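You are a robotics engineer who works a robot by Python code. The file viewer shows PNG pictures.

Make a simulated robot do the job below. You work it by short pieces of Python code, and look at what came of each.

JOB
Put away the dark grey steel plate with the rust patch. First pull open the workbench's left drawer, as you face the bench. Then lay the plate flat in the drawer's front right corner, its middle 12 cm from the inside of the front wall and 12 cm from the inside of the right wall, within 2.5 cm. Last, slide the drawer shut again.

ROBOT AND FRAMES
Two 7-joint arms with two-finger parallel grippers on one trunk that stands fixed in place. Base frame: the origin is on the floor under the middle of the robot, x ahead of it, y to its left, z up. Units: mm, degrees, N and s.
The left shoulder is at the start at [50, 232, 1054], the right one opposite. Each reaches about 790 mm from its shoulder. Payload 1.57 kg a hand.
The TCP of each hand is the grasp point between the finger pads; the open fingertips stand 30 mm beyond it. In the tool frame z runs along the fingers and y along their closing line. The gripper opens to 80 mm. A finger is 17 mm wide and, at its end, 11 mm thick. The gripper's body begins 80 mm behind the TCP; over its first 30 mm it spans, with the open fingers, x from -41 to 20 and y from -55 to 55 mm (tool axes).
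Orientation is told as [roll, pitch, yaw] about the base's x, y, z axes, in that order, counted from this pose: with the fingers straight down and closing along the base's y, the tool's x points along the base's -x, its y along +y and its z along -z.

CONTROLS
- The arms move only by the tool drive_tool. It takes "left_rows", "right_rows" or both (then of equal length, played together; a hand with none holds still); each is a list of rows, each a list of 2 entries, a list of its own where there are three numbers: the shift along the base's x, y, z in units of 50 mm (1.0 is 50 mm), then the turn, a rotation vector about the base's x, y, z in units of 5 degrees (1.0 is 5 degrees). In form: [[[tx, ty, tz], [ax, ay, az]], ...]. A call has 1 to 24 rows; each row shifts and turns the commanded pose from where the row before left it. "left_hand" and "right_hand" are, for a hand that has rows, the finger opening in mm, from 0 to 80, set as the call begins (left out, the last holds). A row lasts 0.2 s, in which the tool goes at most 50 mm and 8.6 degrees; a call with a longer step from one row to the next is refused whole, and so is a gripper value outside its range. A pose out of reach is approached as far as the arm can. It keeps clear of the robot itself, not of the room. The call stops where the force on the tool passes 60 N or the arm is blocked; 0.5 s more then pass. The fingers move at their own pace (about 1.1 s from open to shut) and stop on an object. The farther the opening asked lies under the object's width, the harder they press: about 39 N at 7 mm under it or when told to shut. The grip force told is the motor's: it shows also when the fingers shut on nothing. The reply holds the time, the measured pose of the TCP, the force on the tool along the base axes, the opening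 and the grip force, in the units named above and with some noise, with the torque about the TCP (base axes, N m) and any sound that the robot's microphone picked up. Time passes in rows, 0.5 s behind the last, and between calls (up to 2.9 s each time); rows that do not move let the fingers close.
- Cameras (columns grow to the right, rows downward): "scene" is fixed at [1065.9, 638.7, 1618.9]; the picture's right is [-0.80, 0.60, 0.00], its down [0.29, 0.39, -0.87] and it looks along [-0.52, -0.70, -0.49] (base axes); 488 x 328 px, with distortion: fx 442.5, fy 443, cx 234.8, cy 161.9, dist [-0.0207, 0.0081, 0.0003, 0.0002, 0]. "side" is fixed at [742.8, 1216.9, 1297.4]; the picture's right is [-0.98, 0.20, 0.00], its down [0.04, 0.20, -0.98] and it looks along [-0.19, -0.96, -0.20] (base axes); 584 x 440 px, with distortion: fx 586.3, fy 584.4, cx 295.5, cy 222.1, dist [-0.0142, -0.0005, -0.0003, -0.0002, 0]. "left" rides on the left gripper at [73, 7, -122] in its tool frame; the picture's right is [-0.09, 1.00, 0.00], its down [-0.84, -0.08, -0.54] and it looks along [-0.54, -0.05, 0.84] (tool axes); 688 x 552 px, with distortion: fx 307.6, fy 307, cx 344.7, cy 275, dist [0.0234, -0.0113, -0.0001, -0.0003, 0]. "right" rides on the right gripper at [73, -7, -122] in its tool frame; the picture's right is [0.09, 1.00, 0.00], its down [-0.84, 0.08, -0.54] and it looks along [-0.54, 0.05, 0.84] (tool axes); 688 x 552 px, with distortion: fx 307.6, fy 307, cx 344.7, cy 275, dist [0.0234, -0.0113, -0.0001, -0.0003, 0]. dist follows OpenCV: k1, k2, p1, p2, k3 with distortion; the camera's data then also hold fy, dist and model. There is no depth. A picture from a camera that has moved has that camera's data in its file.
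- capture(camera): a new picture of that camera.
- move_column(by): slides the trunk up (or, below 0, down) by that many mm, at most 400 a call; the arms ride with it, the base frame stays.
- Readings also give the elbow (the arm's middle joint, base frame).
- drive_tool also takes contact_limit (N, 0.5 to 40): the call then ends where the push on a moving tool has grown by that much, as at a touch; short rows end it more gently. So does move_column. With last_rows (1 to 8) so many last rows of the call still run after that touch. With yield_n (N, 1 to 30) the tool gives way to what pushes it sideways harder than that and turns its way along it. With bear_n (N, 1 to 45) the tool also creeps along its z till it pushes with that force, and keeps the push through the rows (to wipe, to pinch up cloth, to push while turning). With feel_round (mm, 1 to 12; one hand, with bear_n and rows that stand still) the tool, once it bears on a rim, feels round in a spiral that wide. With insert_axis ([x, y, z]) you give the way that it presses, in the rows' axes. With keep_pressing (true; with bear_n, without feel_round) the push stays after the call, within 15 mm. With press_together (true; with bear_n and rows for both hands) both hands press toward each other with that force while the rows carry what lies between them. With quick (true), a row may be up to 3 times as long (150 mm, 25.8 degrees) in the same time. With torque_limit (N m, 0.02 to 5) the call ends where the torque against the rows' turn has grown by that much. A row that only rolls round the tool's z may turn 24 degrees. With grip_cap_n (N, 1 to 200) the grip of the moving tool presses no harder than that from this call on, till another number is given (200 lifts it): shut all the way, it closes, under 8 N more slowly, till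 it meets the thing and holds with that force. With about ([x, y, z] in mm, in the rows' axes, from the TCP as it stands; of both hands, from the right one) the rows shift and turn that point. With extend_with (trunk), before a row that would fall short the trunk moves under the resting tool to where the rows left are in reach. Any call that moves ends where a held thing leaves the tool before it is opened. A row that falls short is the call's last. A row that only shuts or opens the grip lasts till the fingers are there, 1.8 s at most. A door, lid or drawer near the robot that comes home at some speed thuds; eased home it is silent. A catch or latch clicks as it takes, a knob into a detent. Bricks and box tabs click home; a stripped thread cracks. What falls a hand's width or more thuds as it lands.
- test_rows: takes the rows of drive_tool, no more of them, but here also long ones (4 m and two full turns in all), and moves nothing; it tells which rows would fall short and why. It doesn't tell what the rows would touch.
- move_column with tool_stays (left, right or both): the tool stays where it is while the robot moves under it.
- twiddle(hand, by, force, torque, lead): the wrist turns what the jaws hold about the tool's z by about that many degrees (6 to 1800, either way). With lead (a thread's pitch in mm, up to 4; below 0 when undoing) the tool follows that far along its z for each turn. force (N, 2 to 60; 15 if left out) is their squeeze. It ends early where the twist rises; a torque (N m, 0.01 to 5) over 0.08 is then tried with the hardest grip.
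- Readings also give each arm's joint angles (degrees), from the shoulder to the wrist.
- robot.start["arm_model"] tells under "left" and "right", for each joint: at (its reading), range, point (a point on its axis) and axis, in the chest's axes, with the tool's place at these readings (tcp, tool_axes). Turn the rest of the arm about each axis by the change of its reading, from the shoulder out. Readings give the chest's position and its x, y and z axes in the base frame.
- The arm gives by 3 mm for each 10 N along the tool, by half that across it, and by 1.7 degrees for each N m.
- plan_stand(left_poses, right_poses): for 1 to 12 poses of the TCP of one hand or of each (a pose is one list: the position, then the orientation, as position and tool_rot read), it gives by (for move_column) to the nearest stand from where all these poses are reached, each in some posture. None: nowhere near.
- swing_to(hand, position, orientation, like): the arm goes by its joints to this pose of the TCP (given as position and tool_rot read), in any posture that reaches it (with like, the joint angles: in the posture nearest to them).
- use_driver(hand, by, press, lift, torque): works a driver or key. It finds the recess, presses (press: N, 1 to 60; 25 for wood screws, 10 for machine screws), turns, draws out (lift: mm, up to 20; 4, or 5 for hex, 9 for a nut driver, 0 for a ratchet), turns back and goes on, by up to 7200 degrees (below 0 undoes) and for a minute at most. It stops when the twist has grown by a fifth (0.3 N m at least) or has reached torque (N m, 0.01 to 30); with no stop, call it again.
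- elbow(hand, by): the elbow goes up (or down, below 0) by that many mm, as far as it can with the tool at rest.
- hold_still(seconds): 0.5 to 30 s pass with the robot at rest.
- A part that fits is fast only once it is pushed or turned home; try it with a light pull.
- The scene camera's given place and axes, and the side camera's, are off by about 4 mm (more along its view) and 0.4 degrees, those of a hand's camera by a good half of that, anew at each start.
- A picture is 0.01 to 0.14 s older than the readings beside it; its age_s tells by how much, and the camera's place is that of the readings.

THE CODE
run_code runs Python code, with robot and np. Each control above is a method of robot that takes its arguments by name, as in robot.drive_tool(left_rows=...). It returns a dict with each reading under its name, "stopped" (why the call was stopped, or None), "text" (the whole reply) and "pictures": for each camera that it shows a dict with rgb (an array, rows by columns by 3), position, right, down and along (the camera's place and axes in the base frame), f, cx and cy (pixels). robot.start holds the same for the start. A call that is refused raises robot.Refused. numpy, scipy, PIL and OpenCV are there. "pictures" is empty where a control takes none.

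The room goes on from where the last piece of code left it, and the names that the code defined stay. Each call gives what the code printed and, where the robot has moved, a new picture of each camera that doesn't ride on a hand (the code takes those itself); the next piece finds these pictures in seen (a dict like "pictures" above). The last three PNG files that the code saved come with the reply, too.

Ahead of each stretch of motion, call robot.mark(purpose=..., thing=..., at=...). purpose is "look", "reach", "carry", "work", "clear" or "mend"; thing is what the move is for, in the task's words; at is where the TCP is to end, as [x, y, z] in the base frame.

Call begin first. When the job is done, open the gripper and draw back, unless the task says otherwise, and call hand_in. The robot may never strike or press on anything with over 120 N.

Request:
begin()

```text
The code runs in /workdir/runs/start0.
time_s: 0.0
left_position: [409.8, -19.0, 1084.0]
left_tool_rot: [0.0, 0.0, 0.0]
left_force: [-0.5, -0.4, 0.1]
left_moment: [0.01, 0.03, 0.02]
left_gripper_width: 80.0
left_grip_force: 0.1
left_joint angles: [115.0, 2.9, -76.6, 69.3, -70.4, 111.4, -106.9]
left_elbow: [314.0, 226.1, 1182.6]
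right_position: [225.6, -344.2, 1139.7]
right_tool_rot: [0.0, -0.1, 0.0]
right_force: [-0.1, -0.1, -0.7]
right_moment: [-0.05, -0.04, -0.05]
right_gripper_width: 79.8
right_grip_force: 0.0
right_joint angles: [19.8, 122.1, 25.5, 111.0, -39.4, 115.2, -145.1]
right_elbow: [12.5, -476.3, 1215.5]
trunk travel left (down, up): [-223.0, 220.0]
chest position: [-0.2, -1.2, 1053.6]
chest axes: [[1.0, 0.0, 0.0], [0.0, 1.0, 0.0], [0.0, 0.0, 1.0]]
at 0 s; pictures: scene, side
```

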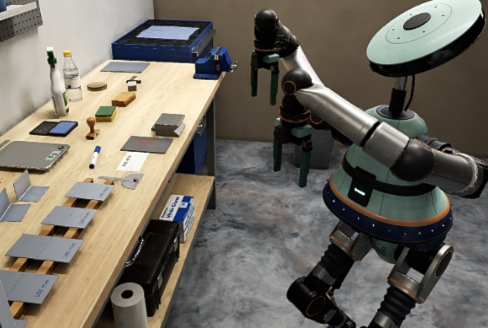

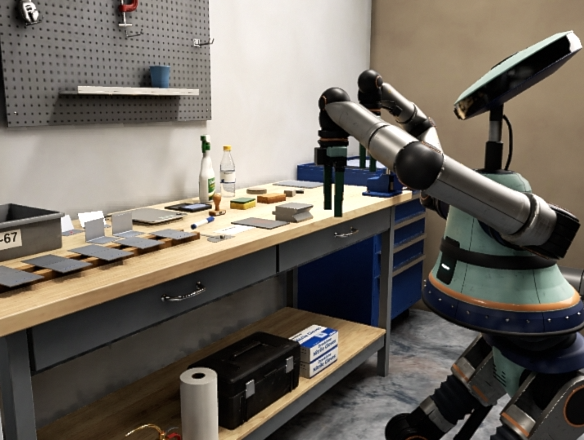

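```python
from PIL import Image
import cv2, json
def save(p,name,s=2,crop=None):
    im=Image.fromarray(p['rgb'])
    if crop: im=im.crop(crop)
    im=im.resize((int(im.width*s),int(im.height*s)),Image.LANCZOS); im.save(name)
print(robot.start.keys())
print(robot.start['arm_model'])
P0={}
for c in ['scene','side','left','right']:
    r=robot.capture(camera=c)
    P0[c]=r['pictures'][c]
    print(c,{k:v for k,v in P0[c].items() if k!='rgb'})
save(P0['left'],'l.png',1.5);save(P0['right'],'r.png',1.5);save(P0['scene'],'s.png',3)
```

```text
dict_keys(['stopped', 'text', 'time_s', 'left_position', 'left_tool_rot', 'left_force', 'left_moment', 'left_gripper_width', 'left_grip_force', 'left_joint angles', 'left_elbow', 'right_position', 'right_tool_rot', 'right_force', 'right_moment', 'right_gripper_width', 'right_grip_force', 'right_joint angles', 'right_elbow', 'trunk travel left (down, up)', 'chest position', 'chest axes', 'pictures', 'arm_model'])
{'left': {'at': [114.98, 2.94, -76.62, 69.27, -70.4, 111.4, -106.94], 'range': [[-66.0, 170.0], [-23.0, 147.0], [-147.0, 147.0], [2.0, 144.0], [-164.0, 164.0], [-115.0, 115.0], [-172.0, 172.0]], 'point': [[50.0, 167.7, 0.0], [50.0, 232.1, 0.0], [130.0, 236.6, 37.3], [315.6, 227.8, 128.8], [357.6, 154.4, 168.4], [410.2, -18.2, 239.1], [410.2, -18.2, 184.1]], 'axis': [[0.0, -1.0, 0.0], [-0.4223, 0.0, 0.9065], [-0.9053, -0.0513, -0.4217], [0.4216, -0.2311, -0.8768], [-0.2714, 0.8905, -0.3652], [0.9565, 0.2917, 0.0005], [-0.0006, 0.0002, 1.0]], 'slides': [False, False, False, False, False, False, False], 'tcp': [410.3, -18.2, 29.1], 'tool_axes': [[-1.0, -0.0003, -0.0006], [-0.0003, 1.0, -0.0002], [0.0006, -0.0002, -1.0]]}, 'right': {'at': [19.75, 122.14, 25.51, 111.03, -39.36, 115.16, -145.12], 'range': [[-66.0, 170.0], [-23.0, 147.0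], [-147.0, 147.0], [2.0, 144.0], [-164.0, 164.0], [-115.0, 115.0], [-172.0, 172.0]], 'point': [[50.0, -167.7, 0.0], [50.0, -232.1, 0.0], [34.1, -306.9, 44.2], [11.6, -476.9, 160.4], [81.1, -443.8, 213.2], [225.0, -343.5, 295.6], [225.0, -343.5, 240.6]], 'axis': [[0.0, -1.0, 0.0], [-0.9412, 0.0, -0.338], [-0.1798, -0.8468, 0.5007], [-0.6635, 0.4801, 0.5738], [0.7424, 0.5177, 0.4253], [-0.5719, 0.8203, -0.0002], [0.0003, -0.0001, -1.0]], 'slides': [False, False, False, False, False, False, False], 'tcp': [225.1, -343.5, 85.6], 'tool_axes': [[-1.0, -0.0001, -0.0003], [-0.0001, 1.0, -0.0001], [0.0003, -0.0001, -1.0]]}}
scene {'position': array([1065.9,  638.7, 1618.9]), 'right': array([-0.8004,  0.5995,  0.    ]), 'down': array([ 0.2943,  0.3929, -0.8712]), 'along': array([-0.5223, -0.6973, -0.4909]), 'f': 442.5, 'cx': 234.8, 'cy': 161.9, 'fy': 443.0, 'dist': array([-0.0207,  0.0081,  0.0003,  0.0002,  0.    ]), 'model': 'radial', 'age_s': 0.051}
side {'position': array([ 742.8, 1216.9, 1297.4]), 'right': array([-0.9806,  0.1959,  0.    ]), 'down': array([ 0.04  ,  0.2001, -0.979 ]), 'along': array([-0.1917, -0.96  , -0.204 ]), 'f': 586.3, 'cx': 295.5, 'cy': 222.1, 'fy': 584.4, 'dist': array([-0.0142, -0.0005, -0.0003, -0.0002,  0.    ]), 'model': 'radial', 'age_s': 0.097}
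left {'position': array([ 338.6,  -13.4, 1204. ]), 'right': array([9.130e-02, 9.958e-01, 3.000e-04]), 'down': array([ 0.8375, -0.077 ,  0.541 ]), 'along': array([ 0.5388, -0.0491, -0.8411]), 'f': 307.6, 'cx': 344.7, 'cy': 275.0, 'fy': 307.0, 'dist': array([ 0.0234, -0.0113, -0.0001, -0.0003,  0.    ]), 'model': 'radial', 'age_s': 0.037}
right {'position': array([ 152.7, -350.9, 1261.5]), 'right': array([-0.0919,  0.9957, -0.0019]), 'down': array([0.8367, 0.0782, 0.542 ]), 'along': array([ 0.5399,  0.0482, -0.8403]), 'f': 307.6, 'cx': 344.7, 'cy': 275.0, 'fy': 307.0, 'dist': array([ 0.0234, -0.0113, -0.0001, -0.0003,  0.    ]), 'model': 'radial', 'age_s': 0.043}
at 0 s; pictures: l.png, r.png, s.png
```

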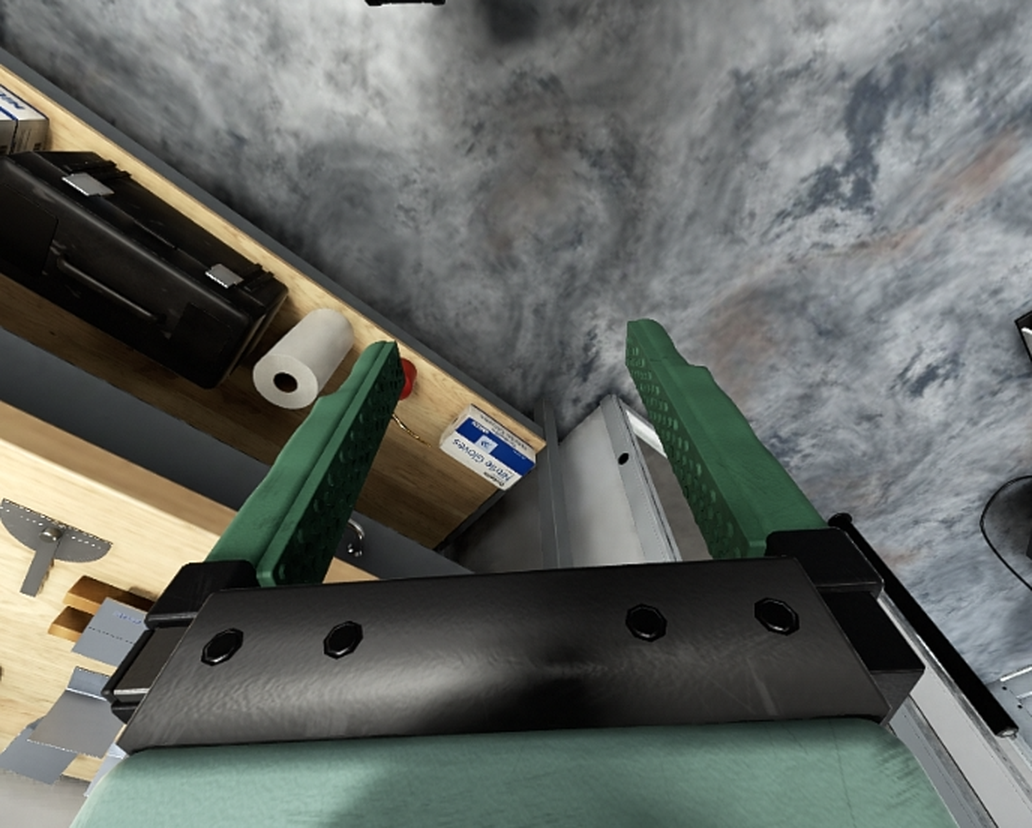

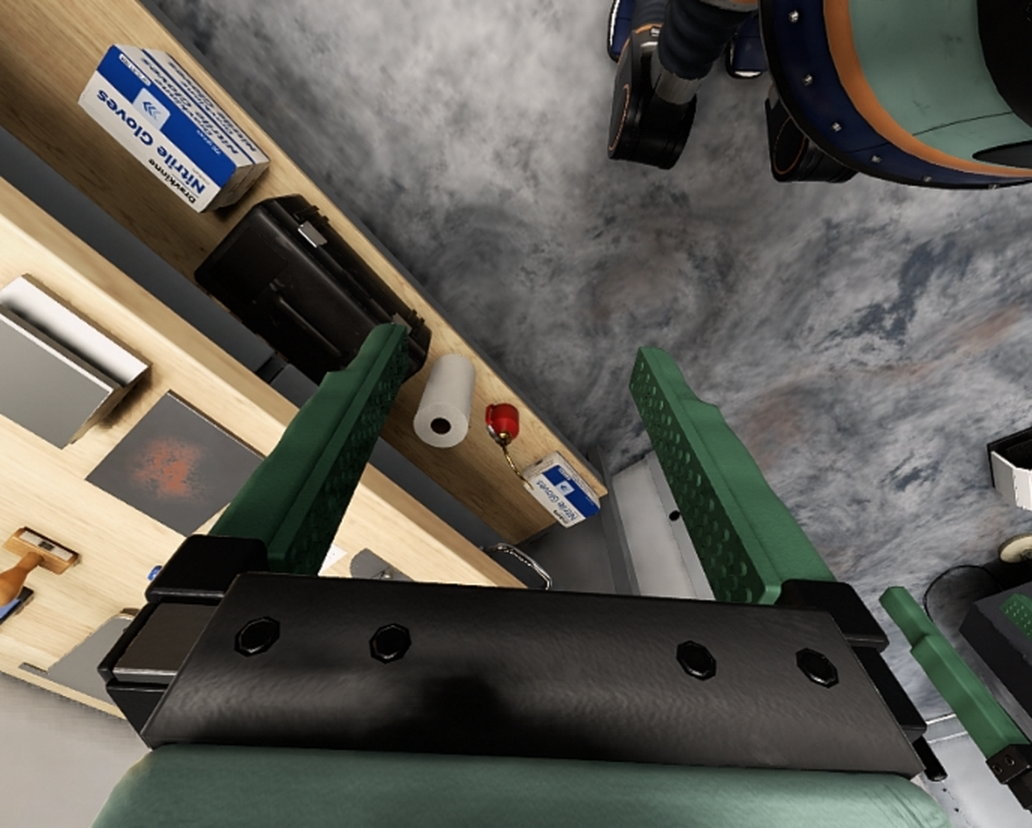

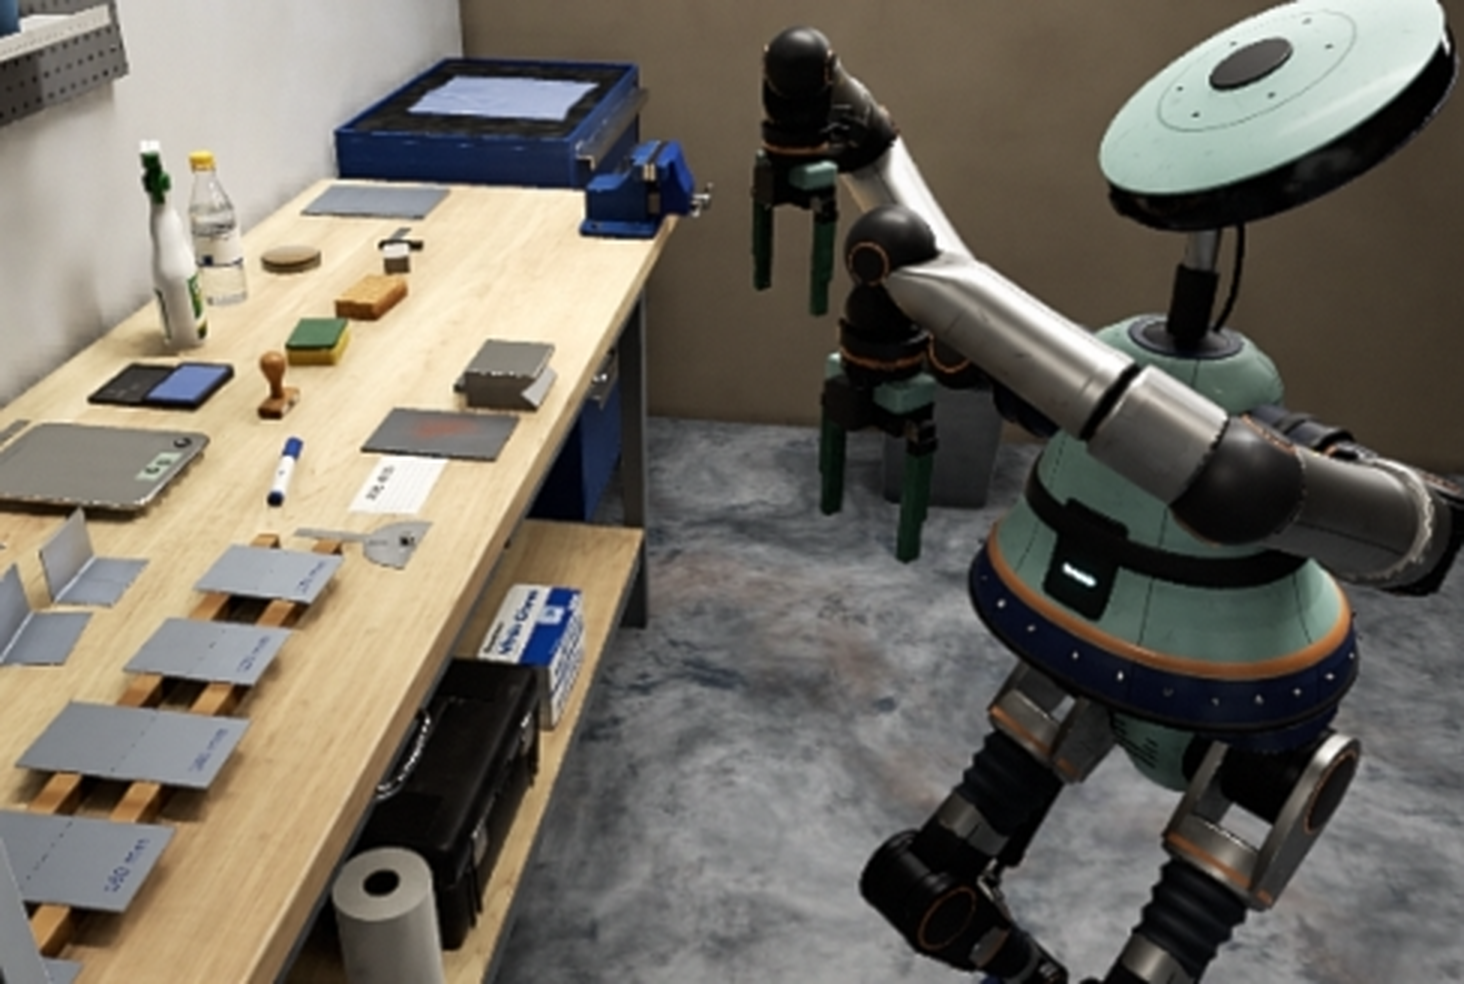

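```python
def avg(c,n=6):
    ps=[robot.capture(camera=c)['pictures'][c] for i in range(n)]
    p=dict(ps[0]); p['rgb']=np.mean([q['rgb'].astype(float) for q in ps],0).round().astype(np.uint8)
    for k in ['position','right','down','along']: p[k]=np.mean([q[k] for q in ps],0)
    return p
for c in P0: P0[c]=avg(c)
from PIL import ImageDraw
def grid(p,name,crop,s=6,step=10,marks=None):
    im=Image.fromarray(p['rgb']).crop(crop); im=im.resize((int(im.width*s),int(im.height*s)),Image.BICUBIC)
    d=ImageDraw.Draw(im)
    for x in range((crop[0]//step+1)*step,crop[2],step):
        X=(x-crop[0]+.5)*s; d.line([X,0,X,8],fill='red'); d.text((X+2,8),str(x),fill='red')
    for y in range((crop[1]//step+1)*step,crop[3],step):
        Y=(y-crop[1]+.5)*s; d.line([0,Y,8,Y],fill='red'); d.text((10,Y-4),str(y),fill='red')
    if marks is not None:
        for m in marks:
            X=(m[0]-crop[0]+.5)*s;Y=(m[1]-crop[1]+.5)*s
            d.ellipse([X-3,Y-3,X+3,Y+3],outline='magenta')
    im.save(name)
grid(P0['side'],'a.png',(0,180,300,400),5)
grid(P0['side'],'b.png',(200,160,440,300),6)
grid(P0['right'],'c.png',(0,160,240,420),5)
```

```text
at 0 s; pictures: a.png, b.png, c.png
```

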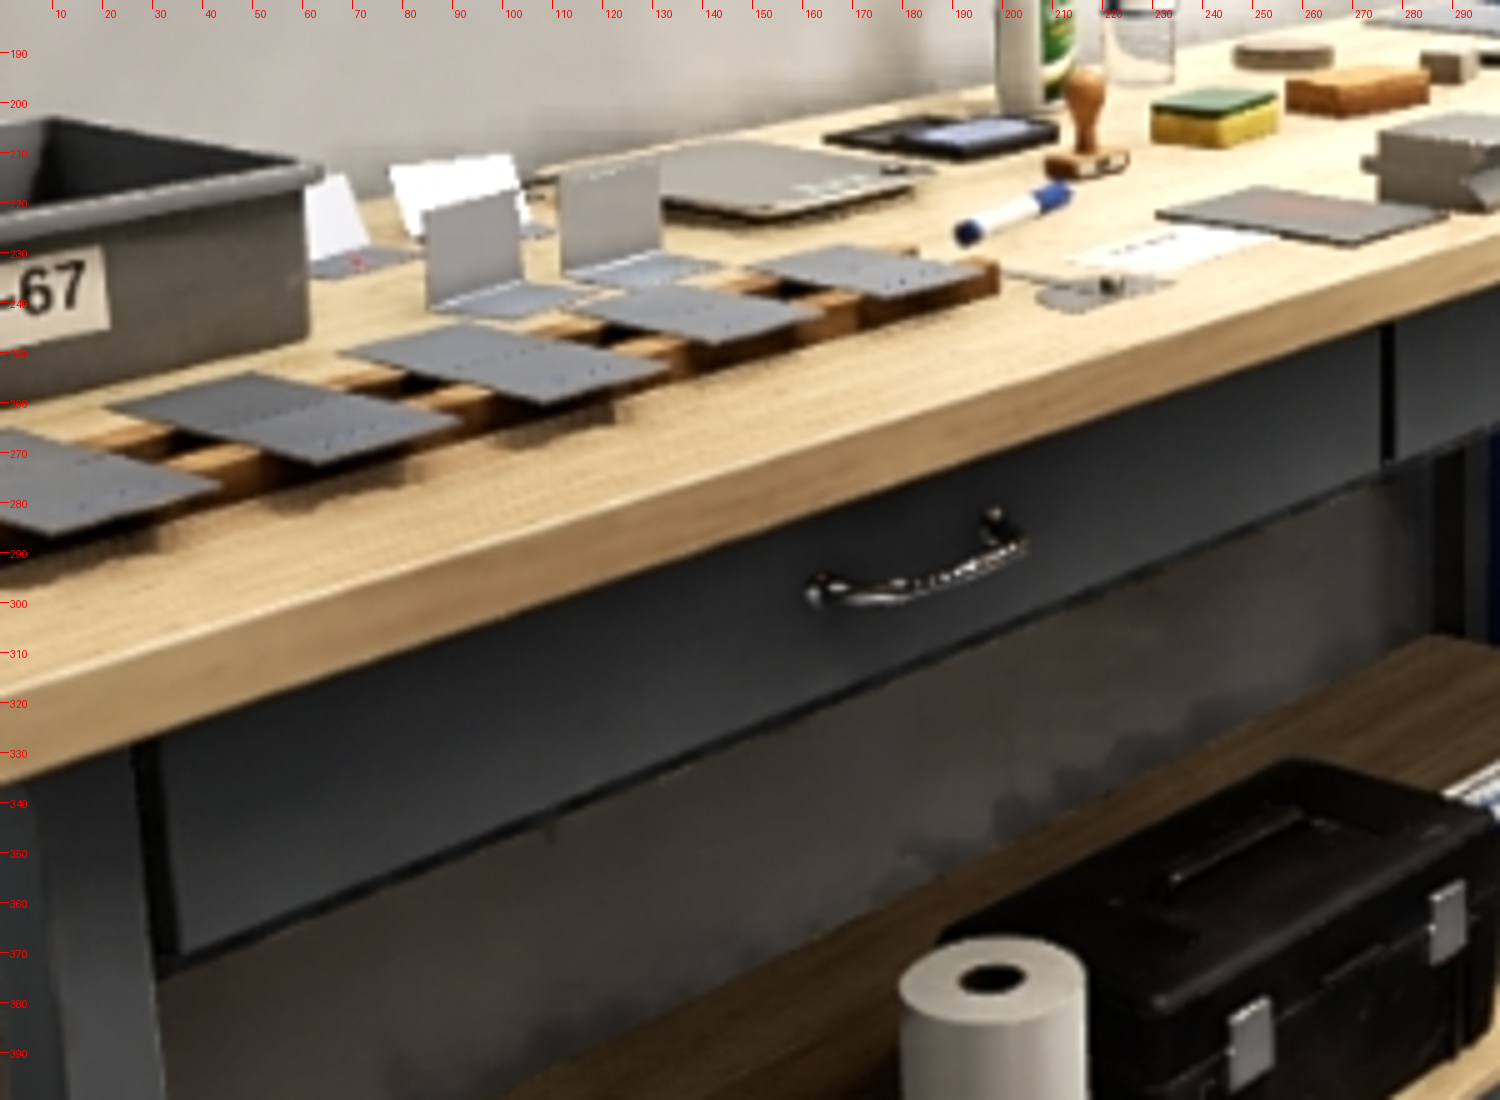

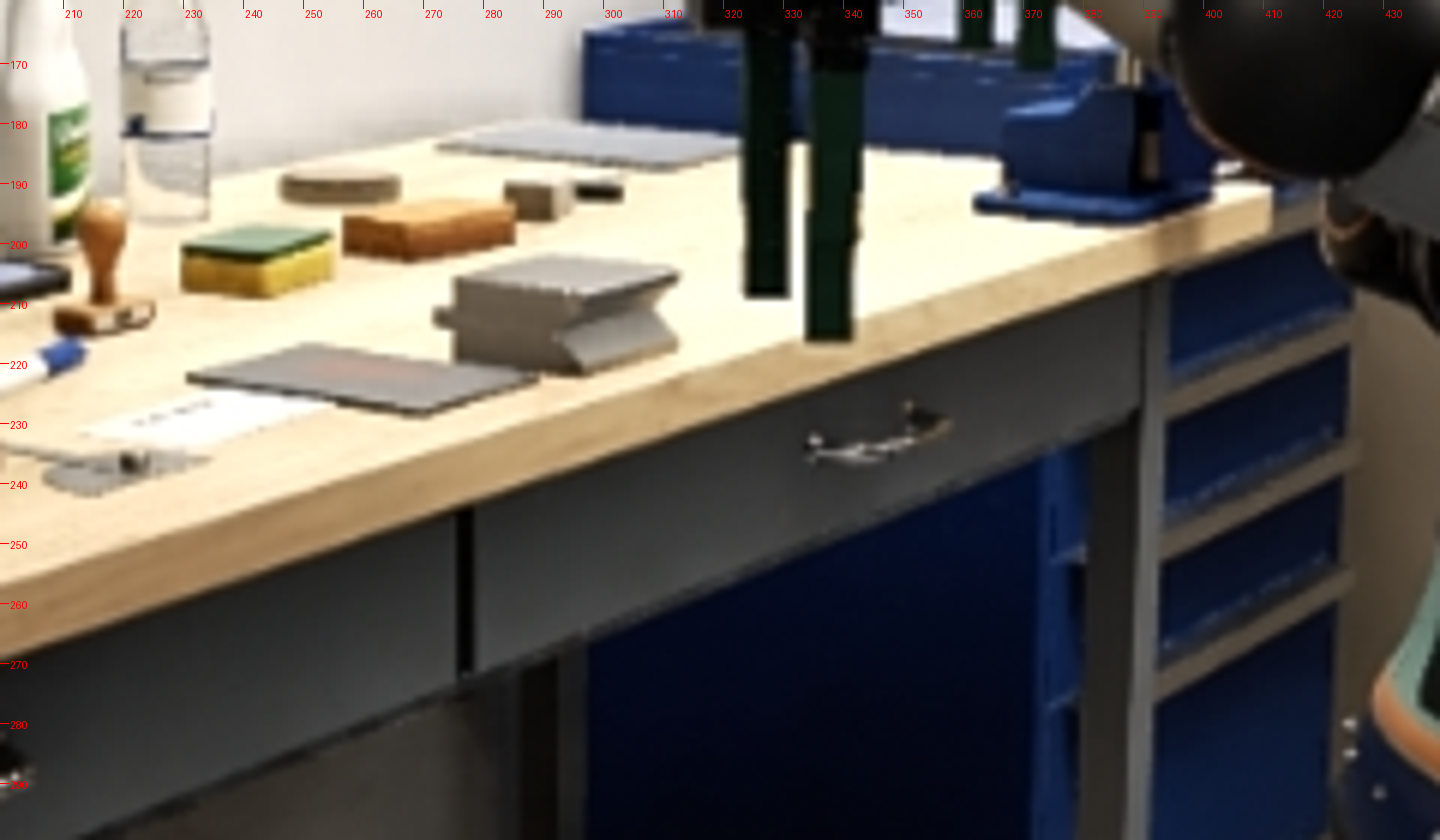

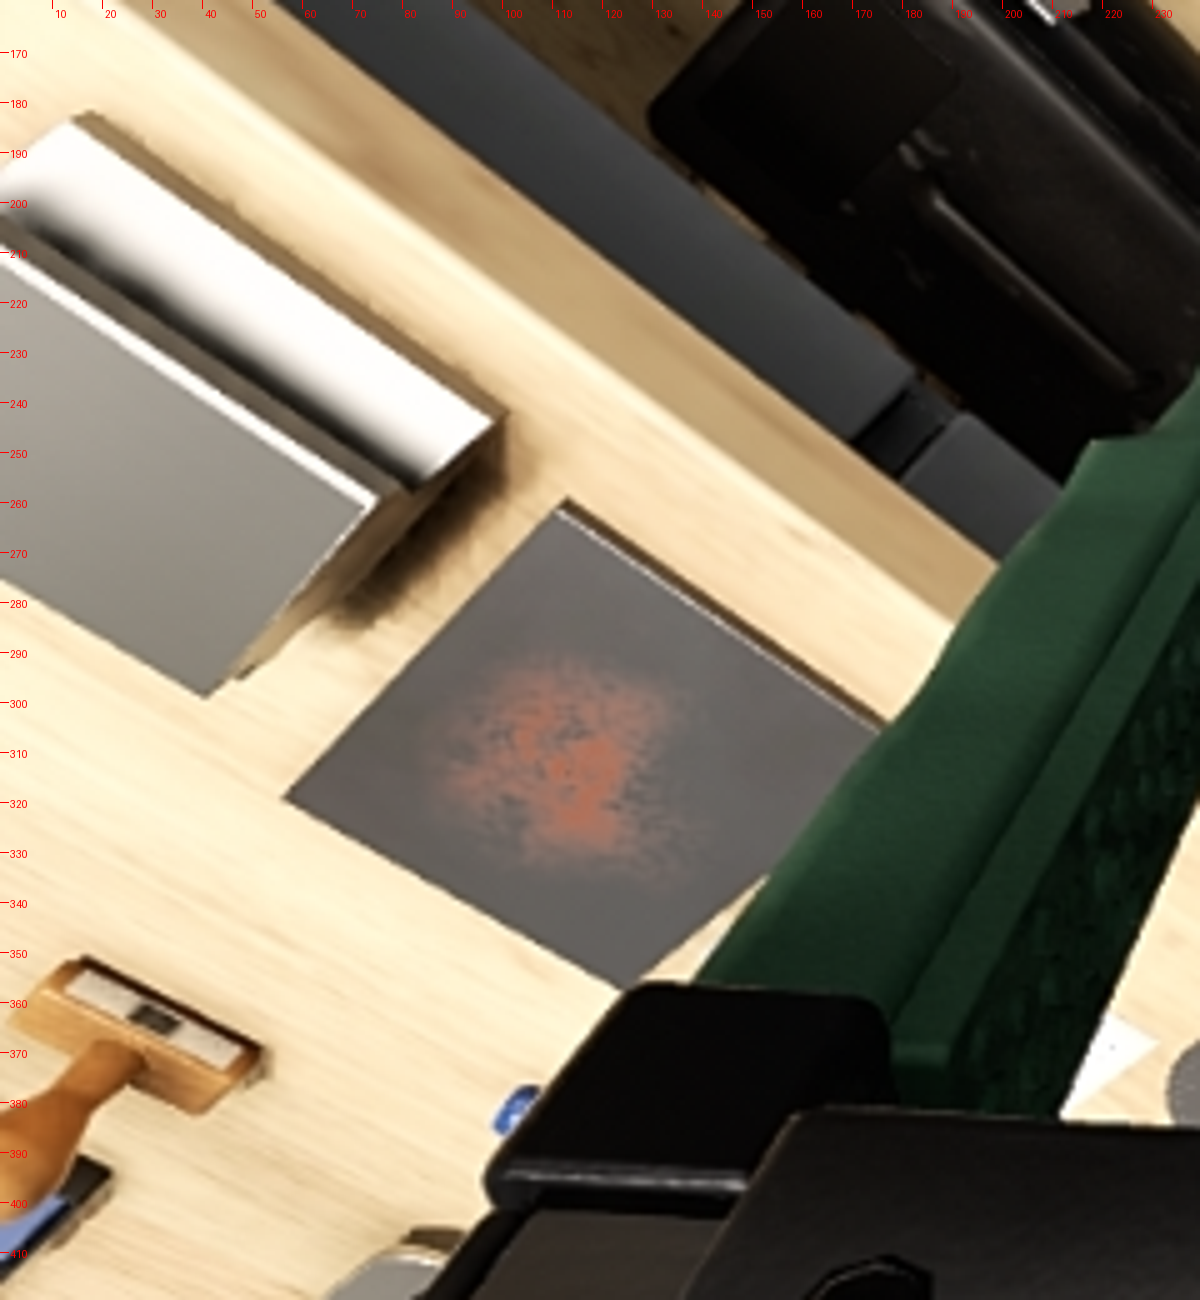

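```python
def K(p): return np.array([[p['f'],0,p['cx']],[0,p['fy'],p['cy']],[0,0,1.]])
def RR(p):
    M=np.array([p['right'],p['down'],p['along']]).T
    U,S,Vt=np.linalg.svd(M); return U@Vt
def ray(p,uv):
    n=cv2.undistortPoints(np.array([[uv]],float),K(p),np.array(p['dist'],float))[0,0]
    d=RR(p)@np.array([n[0],n[1],1]); return np.array(p['position'],float),d/np.linalg.norm(d)
def proj(p,X):
    X=np.atleast_2d(np.array(X,float)); Y=(X-p['position'])@RR(p)
    return cv2.projectPoints(Y,np.zeros(3),np.zeros(3),K(p),np.array(p['dist'],float))[0][:,0]
def tri(obs):
    A=np.zeros((3,3));b=np.zeros(3)
    for p,uv in obs:
        o,d=ray(p,uv);M=np.eye(3)-np.outer(d,d);A+=M;b+=M@o
    X=np.linalg.solve(A,b)
    return X,[np.round(proj(p,X)[0]-uv,1) for p,uv in obs]
def onz(p,uv,z):
    o,d=ray(p,uv);return o+d*(z-o[2])/d[2]
def onplane(p,uv,X0,n):
    o,d=ray(p,uv);return o+d*np.dot(np.array(X0)-o,n)/np.dot(d,n)
np.set_printoptions(precision=1,suppress=True)
grid(P0['scene'],'a.png',(80,100,220,210),10)
grid(P0['left'],'b.png',(0,230,300,420),5)
grid(P0['right'],'c.png',(200,280,420,410),6)
```

```text
at 0 s; pictures: a.png, b.png, c.png
```

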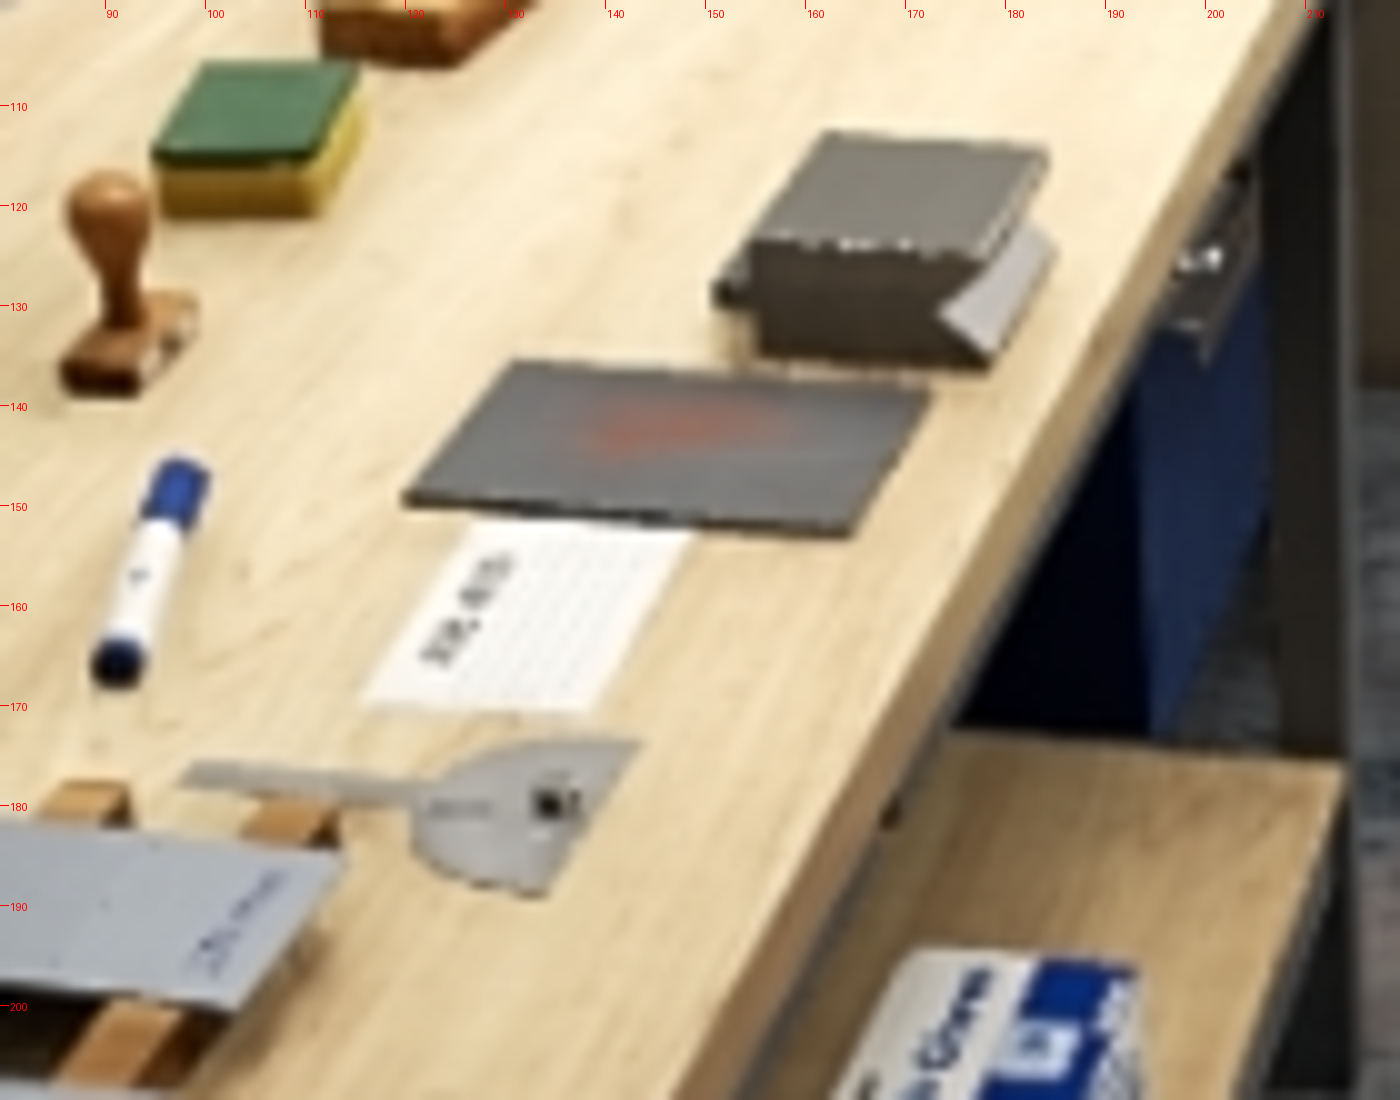

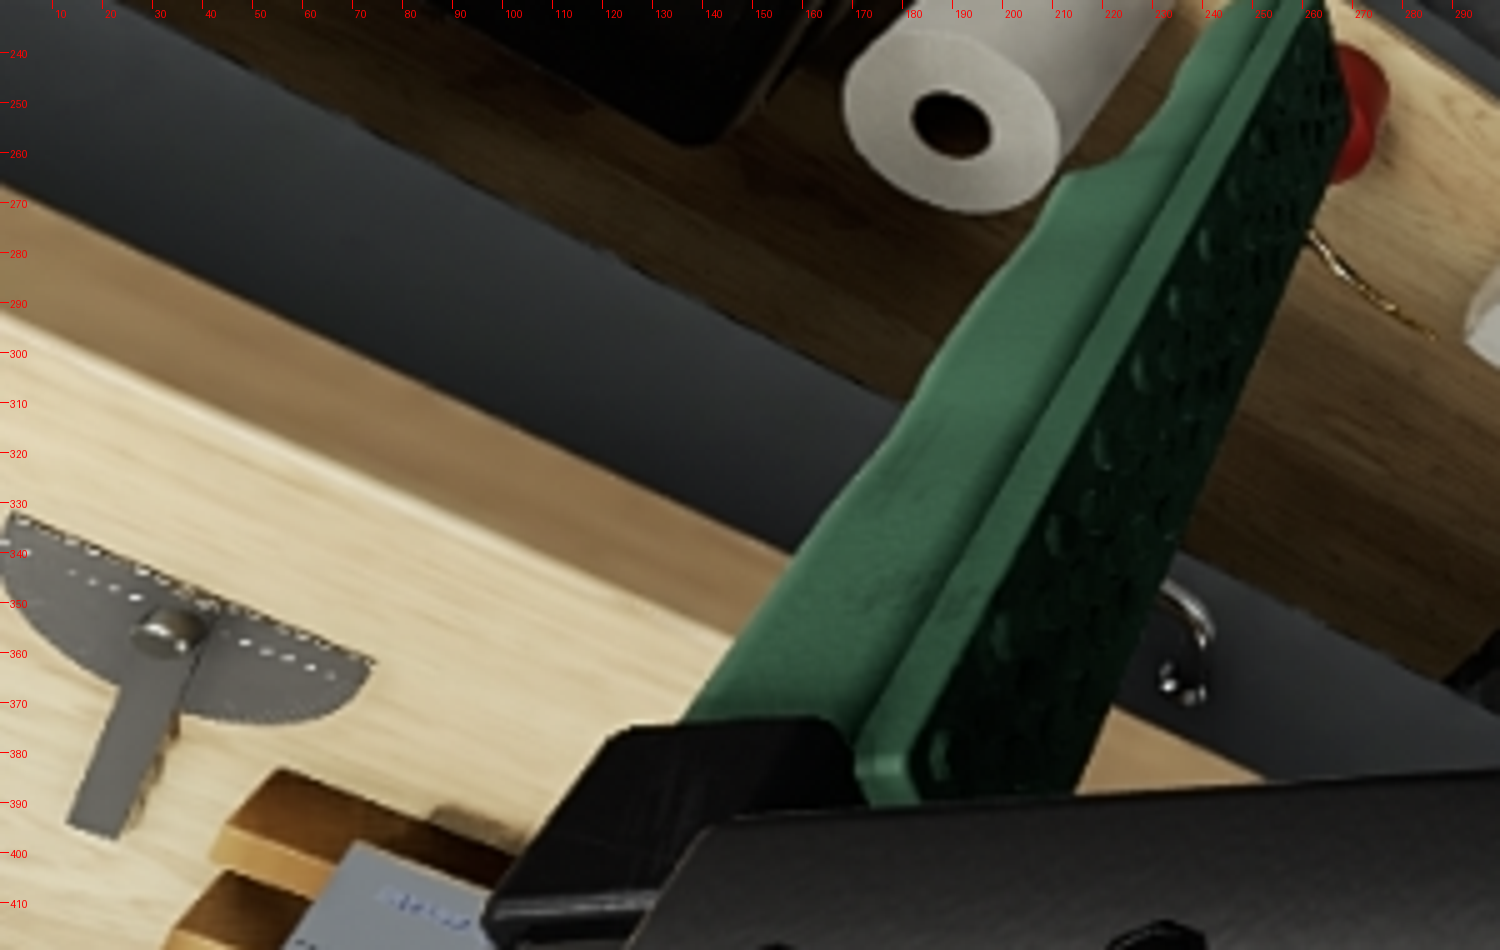

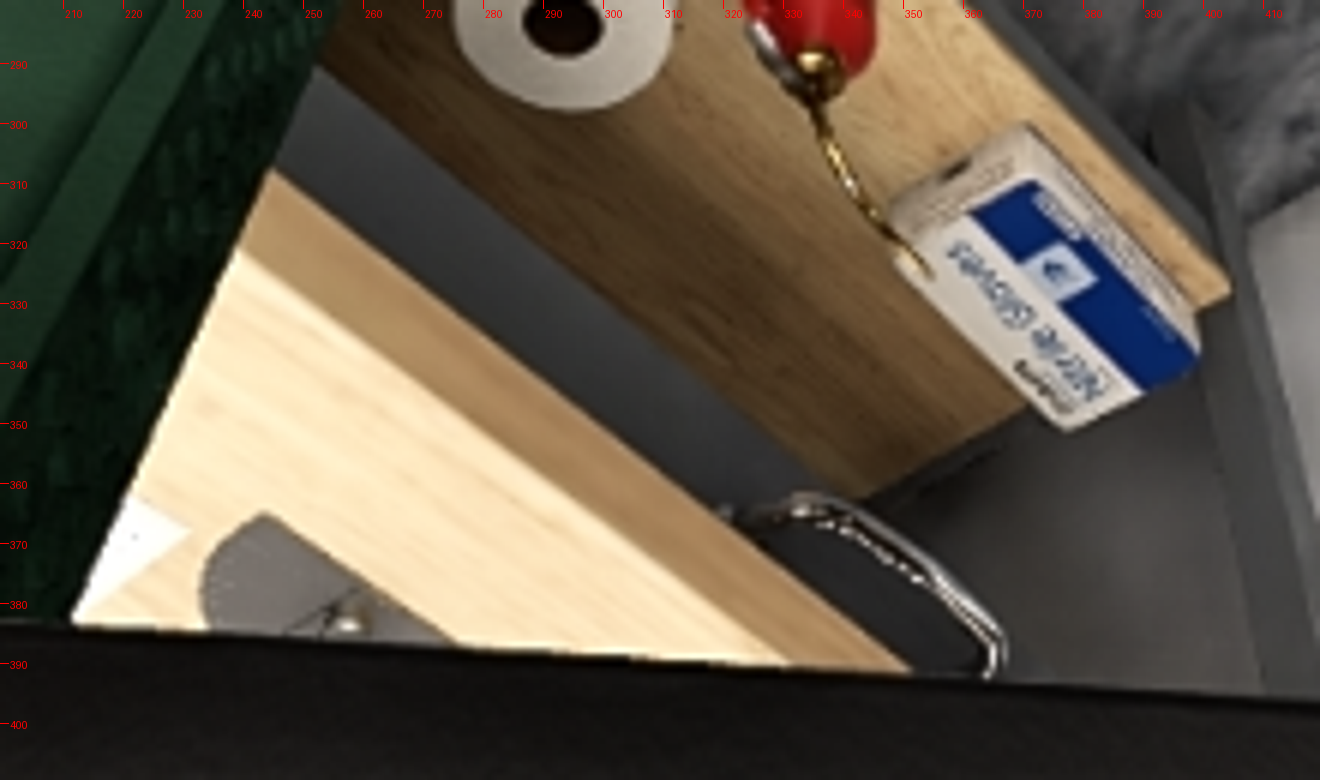

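```python
S,D,L,R=[P0[c] for c in ['scene','side','left','right']]
pts={'BR':[(S,(130.6,135.3)),(D,(251,216.5)),(R,(56,319))],
'FR':[(S,(172.8,138.2)),(D,(289.3,221.8)),(R,(110.5,261))],
'FL':[(S,(164.4,152.0)),(D,(270,227.8))],
'BL':[(S,(119.6,148.7)),(D,(230.7,221.8)),(R,(124.5,357.5))],
'protR':[(S,(143.8,173.5)),(D,(234.5,235.8)),(R,(244,364.8)),(L,(2,331.6))],
'protL':[(S,(134.2,189)),(D,(214.5,241.8)),(L,(74.5,361.8))],
'knob':[(S,(134.5,178.5)),(R,(257,383.5)),(L,(32,357))],
'blockFLtop':[(S,(178,125)),(D,(296,208.7)),(R,(74.5,259.5))],
'blockBLtop':[(S,(154.4,123.3)),(D,(275,205.6)),(R,(40.5,299))],
'blockFLbot':[(S,(178.4,136.8)),(D,(296.3,221.8)),(R,(101.2,241.6))],
'cardFL':[(S,(138.5,170.8)),(R,(231.2,368))],
'roll':[(S,(126.5,293.3)),(D,(198,375)),(R,(293.3,282.8)),(L,(190,254.4))],
'hL':[(D,(163,297.5)),(L,(234,366))],
'hR':[(D,(198,284)),(R,(320,366))],
'sheet1':[(S,(113.8,184.5)),(D,(196,233.2)),(L,(71,397.7))],
}
T={}
for k,v in pts.items():
    X,e=tri(v);T[k]=X;print(k,X,e)
for a,b in [('BR','FR'),('FR','FL'),('FL','BL'),('BL','BR')]: print(a,b,np.linalg.norm(T[a]-T[b]),np.degrees(np.arctan2(*(T[a]-T[b])[1::-1])))
```

```text
BR [ 501.2 -755.2  906.5] [array([-0.7,  1.1]), array([ 1.1, -0.6]), array([-0.8,  0.9])]
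FR [ 388.8 -642.1  906.5] [array([-0.6,  1. ]), array([ 1. , -0.7]), array([-0.5,  0.7])]
FL [ 465.  -567.4  906.3] [array([-0.8,  1.1]), array([ 1., -1.])]
BL [ 578.  -678.2  906.9] [array([-0.6,  1.4]), array([ 1.2, -0.7]), array([-1. ,  1.1])]
protR [ 582.5 -486.3  902.1] [array([-0.5,  1.2]), array([ 1.8, -0.4]), array([-1. ,  0.3]), array([0.6, 2.2])]
protL [ 645.9 -426.1  900.9] [array([-1.,  1.]), array([ 1.7, -0.3]), array([-0.4,  1.4])]
knob [ 620.3 -464.3  910.4] [array([0.5, 0.7]), array([-0.8,  0.8]), array([-0.8,  0.6])]
blockFLtop [ 363.  -647.6  949. ] [array([-1.1,  1.1]), array([ 1.7, -0.9]), array([-0.1,  1.2])]
blockBLtop [ 424.4 -709.4  950.6] [array([-0.9,  1. ]), array([ 1.2, -0.8]), array([0. , 0.5])]
blockFLbot [ 363.1 -647.5  903.3] [array([-0.7,  0.8]), array([ 1.4, -0.4]), array([-0.4,  1.4])]
cardFL [ 587.4 -506.3  907.3] [array([0.4, 0.4]), array([-0.8,  0.8])]
roll [ 705.  -464.7  474.5] [array([0.1, 1.5]), array([ 1.9, -0.4]), array([-1.1,  0.8]), array([0.1, 0.9])]
hL [ 795.5 -273.2  792.7] [array([0.4, 0.5]), array([-0.3,  0.9])]
hR [ 701.4 -357.5  796.1] [array([0.7, 0.8]), array([-0.5,  1.4])]
sheet1 [ 697.1 -447.   923.3] [array([-0.7,  1.7]), array([ 1.6, -0.2]), array([-2.3,  2.7])]
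BR FR 159.4106638035927 -45.19187021151228
FR FL 106.68111389254571 -135.5700396448217
FL BL 158.26741984205643 135.5532800526625
BL BR 108.73834890320329 45.04707843111478
at 0 s; pictures: none, as the robot has not moved
```

```python
from scipy.optimize import least_squares
from scipy.spatial.transform import Rotation as Rot
def adj(p,x):
    q=dict(p);M=Rot.from_rotvec(np.radians(x[3:6])).as_matrix()@RR(p)
    q['position']=np.array(p['position'])+x[:3];q['right'],q['down'],q['along']=M.T;return q
cams=[S,D,L,R]
use=[k for k in pts if k not in('hL','hR','knob','sheet1')]
def res(x):
    cs={id(c):adj(c,x[6*i:6*i+6]) for i,c in enumerate(cams)}
    r=[]
    for j,k in enumerate(use):
        X=x[24+3*j:27+3*j]
        for p,uv in pts[k]: r+=list((proj(cs[id(p)],X)[0]-uv)/0.4)
    r+=list(x[:24]/np.array([3]*3+[.3]*3+[3]*3+[.3]*3+[1.7]*3+[.17]*3+[1.7]*3+[.17]*3))
    return np.array(r)
x0=np.r_[np.zeros(24),np.concatenate([T[k] for k in use])]
sol=least_squares(res,x0);print(np.round(sol.x[:24].reshape(4,6),2).tolist(),sol.cost)
S1,D1,L1,R1=[adj(c,sol.x[6*i:6*i+6]) for i,c in enumerate(cams)]
CX=sol.x[:24].reshape(4,6)
m={id(S):S1,id(D):D1,id(L):L1,id(R):R1}
for k,v in pts.items():
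    X,e=tri([(m[id(p)],uv) for p,uv in v]);T[k]=X;print(k,X,e)
# lines: horizontal, direction angle a; params n,z
lines={'top':[(R1,(30,166)),(R1,(190,284.5)),(R1,(238.5,321)),(R1,(331,390)),(L1,(0,292)),(L1,(146,357.5)),(D1,(0,318.5)),(D1,(200,256.5)),(D1,(330,216.5))],
'under':[(R1,(54,160)),(R1,(199.5,272)),(R1,(245,307.5)),(R1,(351,391)),(L1,(0,266)),(L1,(157.5,340.3)),(D1,(0,336)),(D1,(200,269)),(D1,(276,244)),(D1,(390,205.5))],
'dbot':[(R1,(97,160)),(R1,(181,234)),(R1,(252,290.5)),(R1,(338,361)),(L1,(32,230)),(L1,(179,309.5)),(D1,(35.5,370.5)),(D1,(275,271.5))]}
def lres(x):
    a=np.radians(x[0]);u=np.array([np.cos(a),np.sin(a),0]);n=np.array([-np.sin(a),np.cos(a),0]);r=[]
    for i,k in enumerate(lines):
        X0=n*x[1+2*i]+[0,0,x[2+2*i]]
        for p,uv in lines[k]:
            o,d=ray(p,uv);N=np.cross(u,X0-o);N/=np.linalg.norm(N);r.append(N@d*p['f'])
    return np.array(r)
s2=least_squares(lres,[45,-705,902,-705,860,-750,740]);print(np.round(s2.x,2).tolist(),s2.fun)
```

```text
[[0.51, -0.19, -0.17, 0.19, 0.17, 0.09], [-1.4, 0.19, -0.17, -0.06, 0.17, -0.15], [0.5, 0.18, 0.98, -0.05, 0.01, 0.07], [-0.22, -0.18, -0.87, -0.03, -0.1, -0.12]] 5.822243723564225
BR [ 498.2 -753.9  907.1] [array([ 0.1, -0. ]), array([-0.2,  0.1]), array([-0.1,  0. ])]
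FR [ 386.1 -640.7  907.5] [array([ 0.2, -0. ]), array([-0.3, -0.1]), array([-0. , -0.4])]
FL [ 460.6 -569.4  905.3] [array([-0.,  0.]), array([ 0., -0.])]
BL [ 574.9 -677.4  907.3] [array([0.2, 0.2]), array([-0.1, -0.1]), array([-0.4,  0.2])]
protR [ 580.5 -485.3  903.1] [array([-0.1,  0. ]), array([0.1, 0.1]), array([0., 0.]), array([-0.2,  0.3])]
protL [ 643.7 -422.5  902.7] [array([-0.1, -0.1]), array([0.2, 0. ]), array([0.3, 0. ])]
knob [ 621.2 -464.7  909.5] [array([0. , 0.1]), array([-0.2,  0.6]), array([ 0.1, -0.7])]
blockFLtop [ 360.3 -646.2  950. ] [array([-0.3,  0.2]), array([ 0.4, -0.2]), array([0.3, 0.1])]
blockBLtop [ 421.6 -708.   951.4] [array([-0. , -0.1]), array([-0.1, -0.1]), array([ 0.5, -0.5])]
blockFLbot [ 360.4 -646.   904.3] [array([ 0. , -0.2]), array([0. , 0.3]), array([0. , 0.3])]
cardFL [ 587.7 -506.9  905.3] [array([-0., -0.]), array([ 0., -0.])]
roll [ 702.4 -463.5  476.4] [array([0.1, 0.1]), array([ 0., -0.]), array([-0.2,  0.2]), array([ 0.1, -0.1])]
hL [ 789.7 -269.3  797.2] [array([-0.1, -0.1]), array([ 0.1, -0.2])]
hR [ 695.6 -358.4  799.1] [array([0.3, 0.3]), array([-0.2,  0.5])]
sheet1 [ 694.7 -443.3  925. ] [array([0.2, 0.5]), array([0.1, 0.2]), array([-1.6,  1.3])]
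[44.65, -688.63, 897.51, -689.23, 863.56, -742.99, 741.32] [-0.2  0.1 -0.1  0.2 -0.   0.2 -0.  -0.1  0.1 -0.2  0.3  0.2 -0.2 -0.2
  0.1 -0.  -0.1  0.3 -0.   1.5 -1.7 -0.7 -0.5  2.   0.5  0.3 -1.8]
at 0 s; pictures: none, as the robot has not moved
```

```python
ang=np.radians(44.65)
U=np.array([np.cos(ang),np.sin(ang),0]);N=np.array([-np.sin(ang),np.cos(ang),0]);Z=np.array([0,0,1.])
B=np.array([U,N,Z])
def tob(X): return B@np.array(X,float)
def frb(u,n,z): return B.T@np.array([u,n,z],float)
for k in T: print(k,tob(T[k]))
print('gap L bottom',tob(tri([(D1,(275.3,271.5)),(R1,(191.5,241.5))])[0]),tri([(D1,(275.3,271.5)),(R1,(191.5,241.5))])[1])
print('gap R bottom',tob(tri([(D1,(278.6,270.6)),(R1,(181.5,234))])[0]))
for n0 in(-740,-745,-750):
    print(n0,[tob(onplane(D1,uv,N*n0,N)) for uv in [(35.5,370.5),(31.5,326.5),(275.3,271.5),(275.3,244.5),(163,297.5),(198,284)]],tob(onplane(L1,(288,364),N*n0,N)),tob(onplane(R1,(191.5,241.5),N*n0,N)))
for uv in [(320,366),(328,365),(334,363.5),(340,365),(346,369),(352,373.5),(358,379),(363,384),(365.5,388),(365,391)]:
    print(uv,tob(onz(R1,uv,798)))
for uv in [(233,347),(238,351),(241,356),(238,363),(234,366)]: print('L',uv,tob(onz(L1,uv,798)))
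for uv in [(163,297.5),(170,298),(176,298),(182,297),(190,295),(197,292),(203,288),(201,286),(198,284)]: print('D',uv,tob(onz(D1,uv,798)))
def gam(p,g=.5):
    q=dict(p);q['rgb']=(255*(p['rgb']/255.)**g).astype(np.uint8);return q
grid(gam(D1),'a.png',(145,270,225,315),16,5)
grid(gam(R1),'b.png',(305,350,380,400),16,5)
save(D1,'c.png',2.4)
```

```text
BR [-175.4 -886.4  907.1]
FR [-175.6 -727.1  907.5]
FL [ -72.5 -728.8  905.3]
BL [ -67.1 -886.   907.3]
protR [  71.9 -753.2  903.1]
protL [ 161.  -752.9  902.7]
knob [ 115.3 -767.2  909.5]
blockFLtop [-197.8 -712.9  950. ]
blockBLtop [-197.6 -800.   951.4]
blockFLbot [-197.6 -712.9  904.3]
cardFL [  61.9 -773.6  905.3]
roll [ 174.  -823.4  476.4]
hL [ 372.6 -746.6  797.2]
hR [ 243.  -743.9  799.1]
sheet1 [ 182.7 -803.6  925. ]
gap L bottom [-119.3 -742.2  747.3] [array([0.2, 0.1]), array([-0.2,  0.4])]
gap R bottom [-140.1 -744.2  745.3]
-740 [array([ 743.1, -740. ,  742.1]), array([ 742.5, -740. ,  840.2]), array([-115.2, -740. ,  749.1]), array([-115.9, -740. ,  840.4]), array([ 378.4, -740. ,  799.8]), array([ 248.1, -740. ,  802. ])] [ 482.4 -740.   735.6] [-119.6 -740.   749. ]
-745 [array([ 740.2, -745. ,  739.5]), array([ 739.6, -745. ,  838.1]), array([-122.1, -745. ,  746.6]), array([-122.8, -745. ,  838.3]), array([ 373.8, -745. ,  797.5]), array([ 242.8, -745. ,  799.7])] [ 484.9 -745.   730.9] [-119.4 -745.   742.3]
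-750 [array([ 737.2, -750. ,  737. ]), array([ 736.6, -750. ,  835.9]), array([-129. , -750. ,  744.1]), array([-129.7, -750. ,  836.2]), array([ 369.2, -750. ,  795.3]), array([ 237.6, -750. ,  797.4])] [ 487.4 -750.   726.1] [-119.1 -750.   735.6]
(320, 366) [ 242.9 -743.4  798. ]
(328, 365) [ 251.7 -727.6  798. ]
(334, 363.5) [ 256.4 -714.2  798. ]
(340, 365) [ 268.5 -707.1  798. ]
(346, 369) [ 287.  -705.1  798. ]
(352, 373.5) [ 307.2 -704.2  798. ]
(358, 379) [ 330.6 -705.4  798. ]
(363, 384) [ 351.8 -707.3  798. ]
(365.5, 388) [ 366.9 -711.6  798. ]
(365, 391) [ 374.9 -719.2  798. ]
L (233, 347) [ 345.4 -701.7  798. ]
L (238, 351) [ 357.7 -705.   798. ]
L (241, 356) [ 368.7 -713.2  798. ]
L (238, 363) [ 374.1 -733.7  798. ]
L (234, 366) [ 372.5 -746.1  798. ]
D (163, 297.5) [ 374.7 -744.   798. ]
D (170, 298) [ 367.3 -726.2  798. ]
D (176, 298) [ 358.5 -713.5  798. ]
D (182, 297) [ 344.  -706.4  798. ]
D (190, 295) [ 320.6 -700.6  798. ]
D (197, 292) [ 292.  -702.6  798. ]
D (203, 288) [ 257.6 -712.8  798. ]
D (201, 286) [ 247.6 -729.4  798. ]
D (198, 284) [ 239.  -748.7  798. ]
at 0 s; pictures: a.png, b.png, c.png
```

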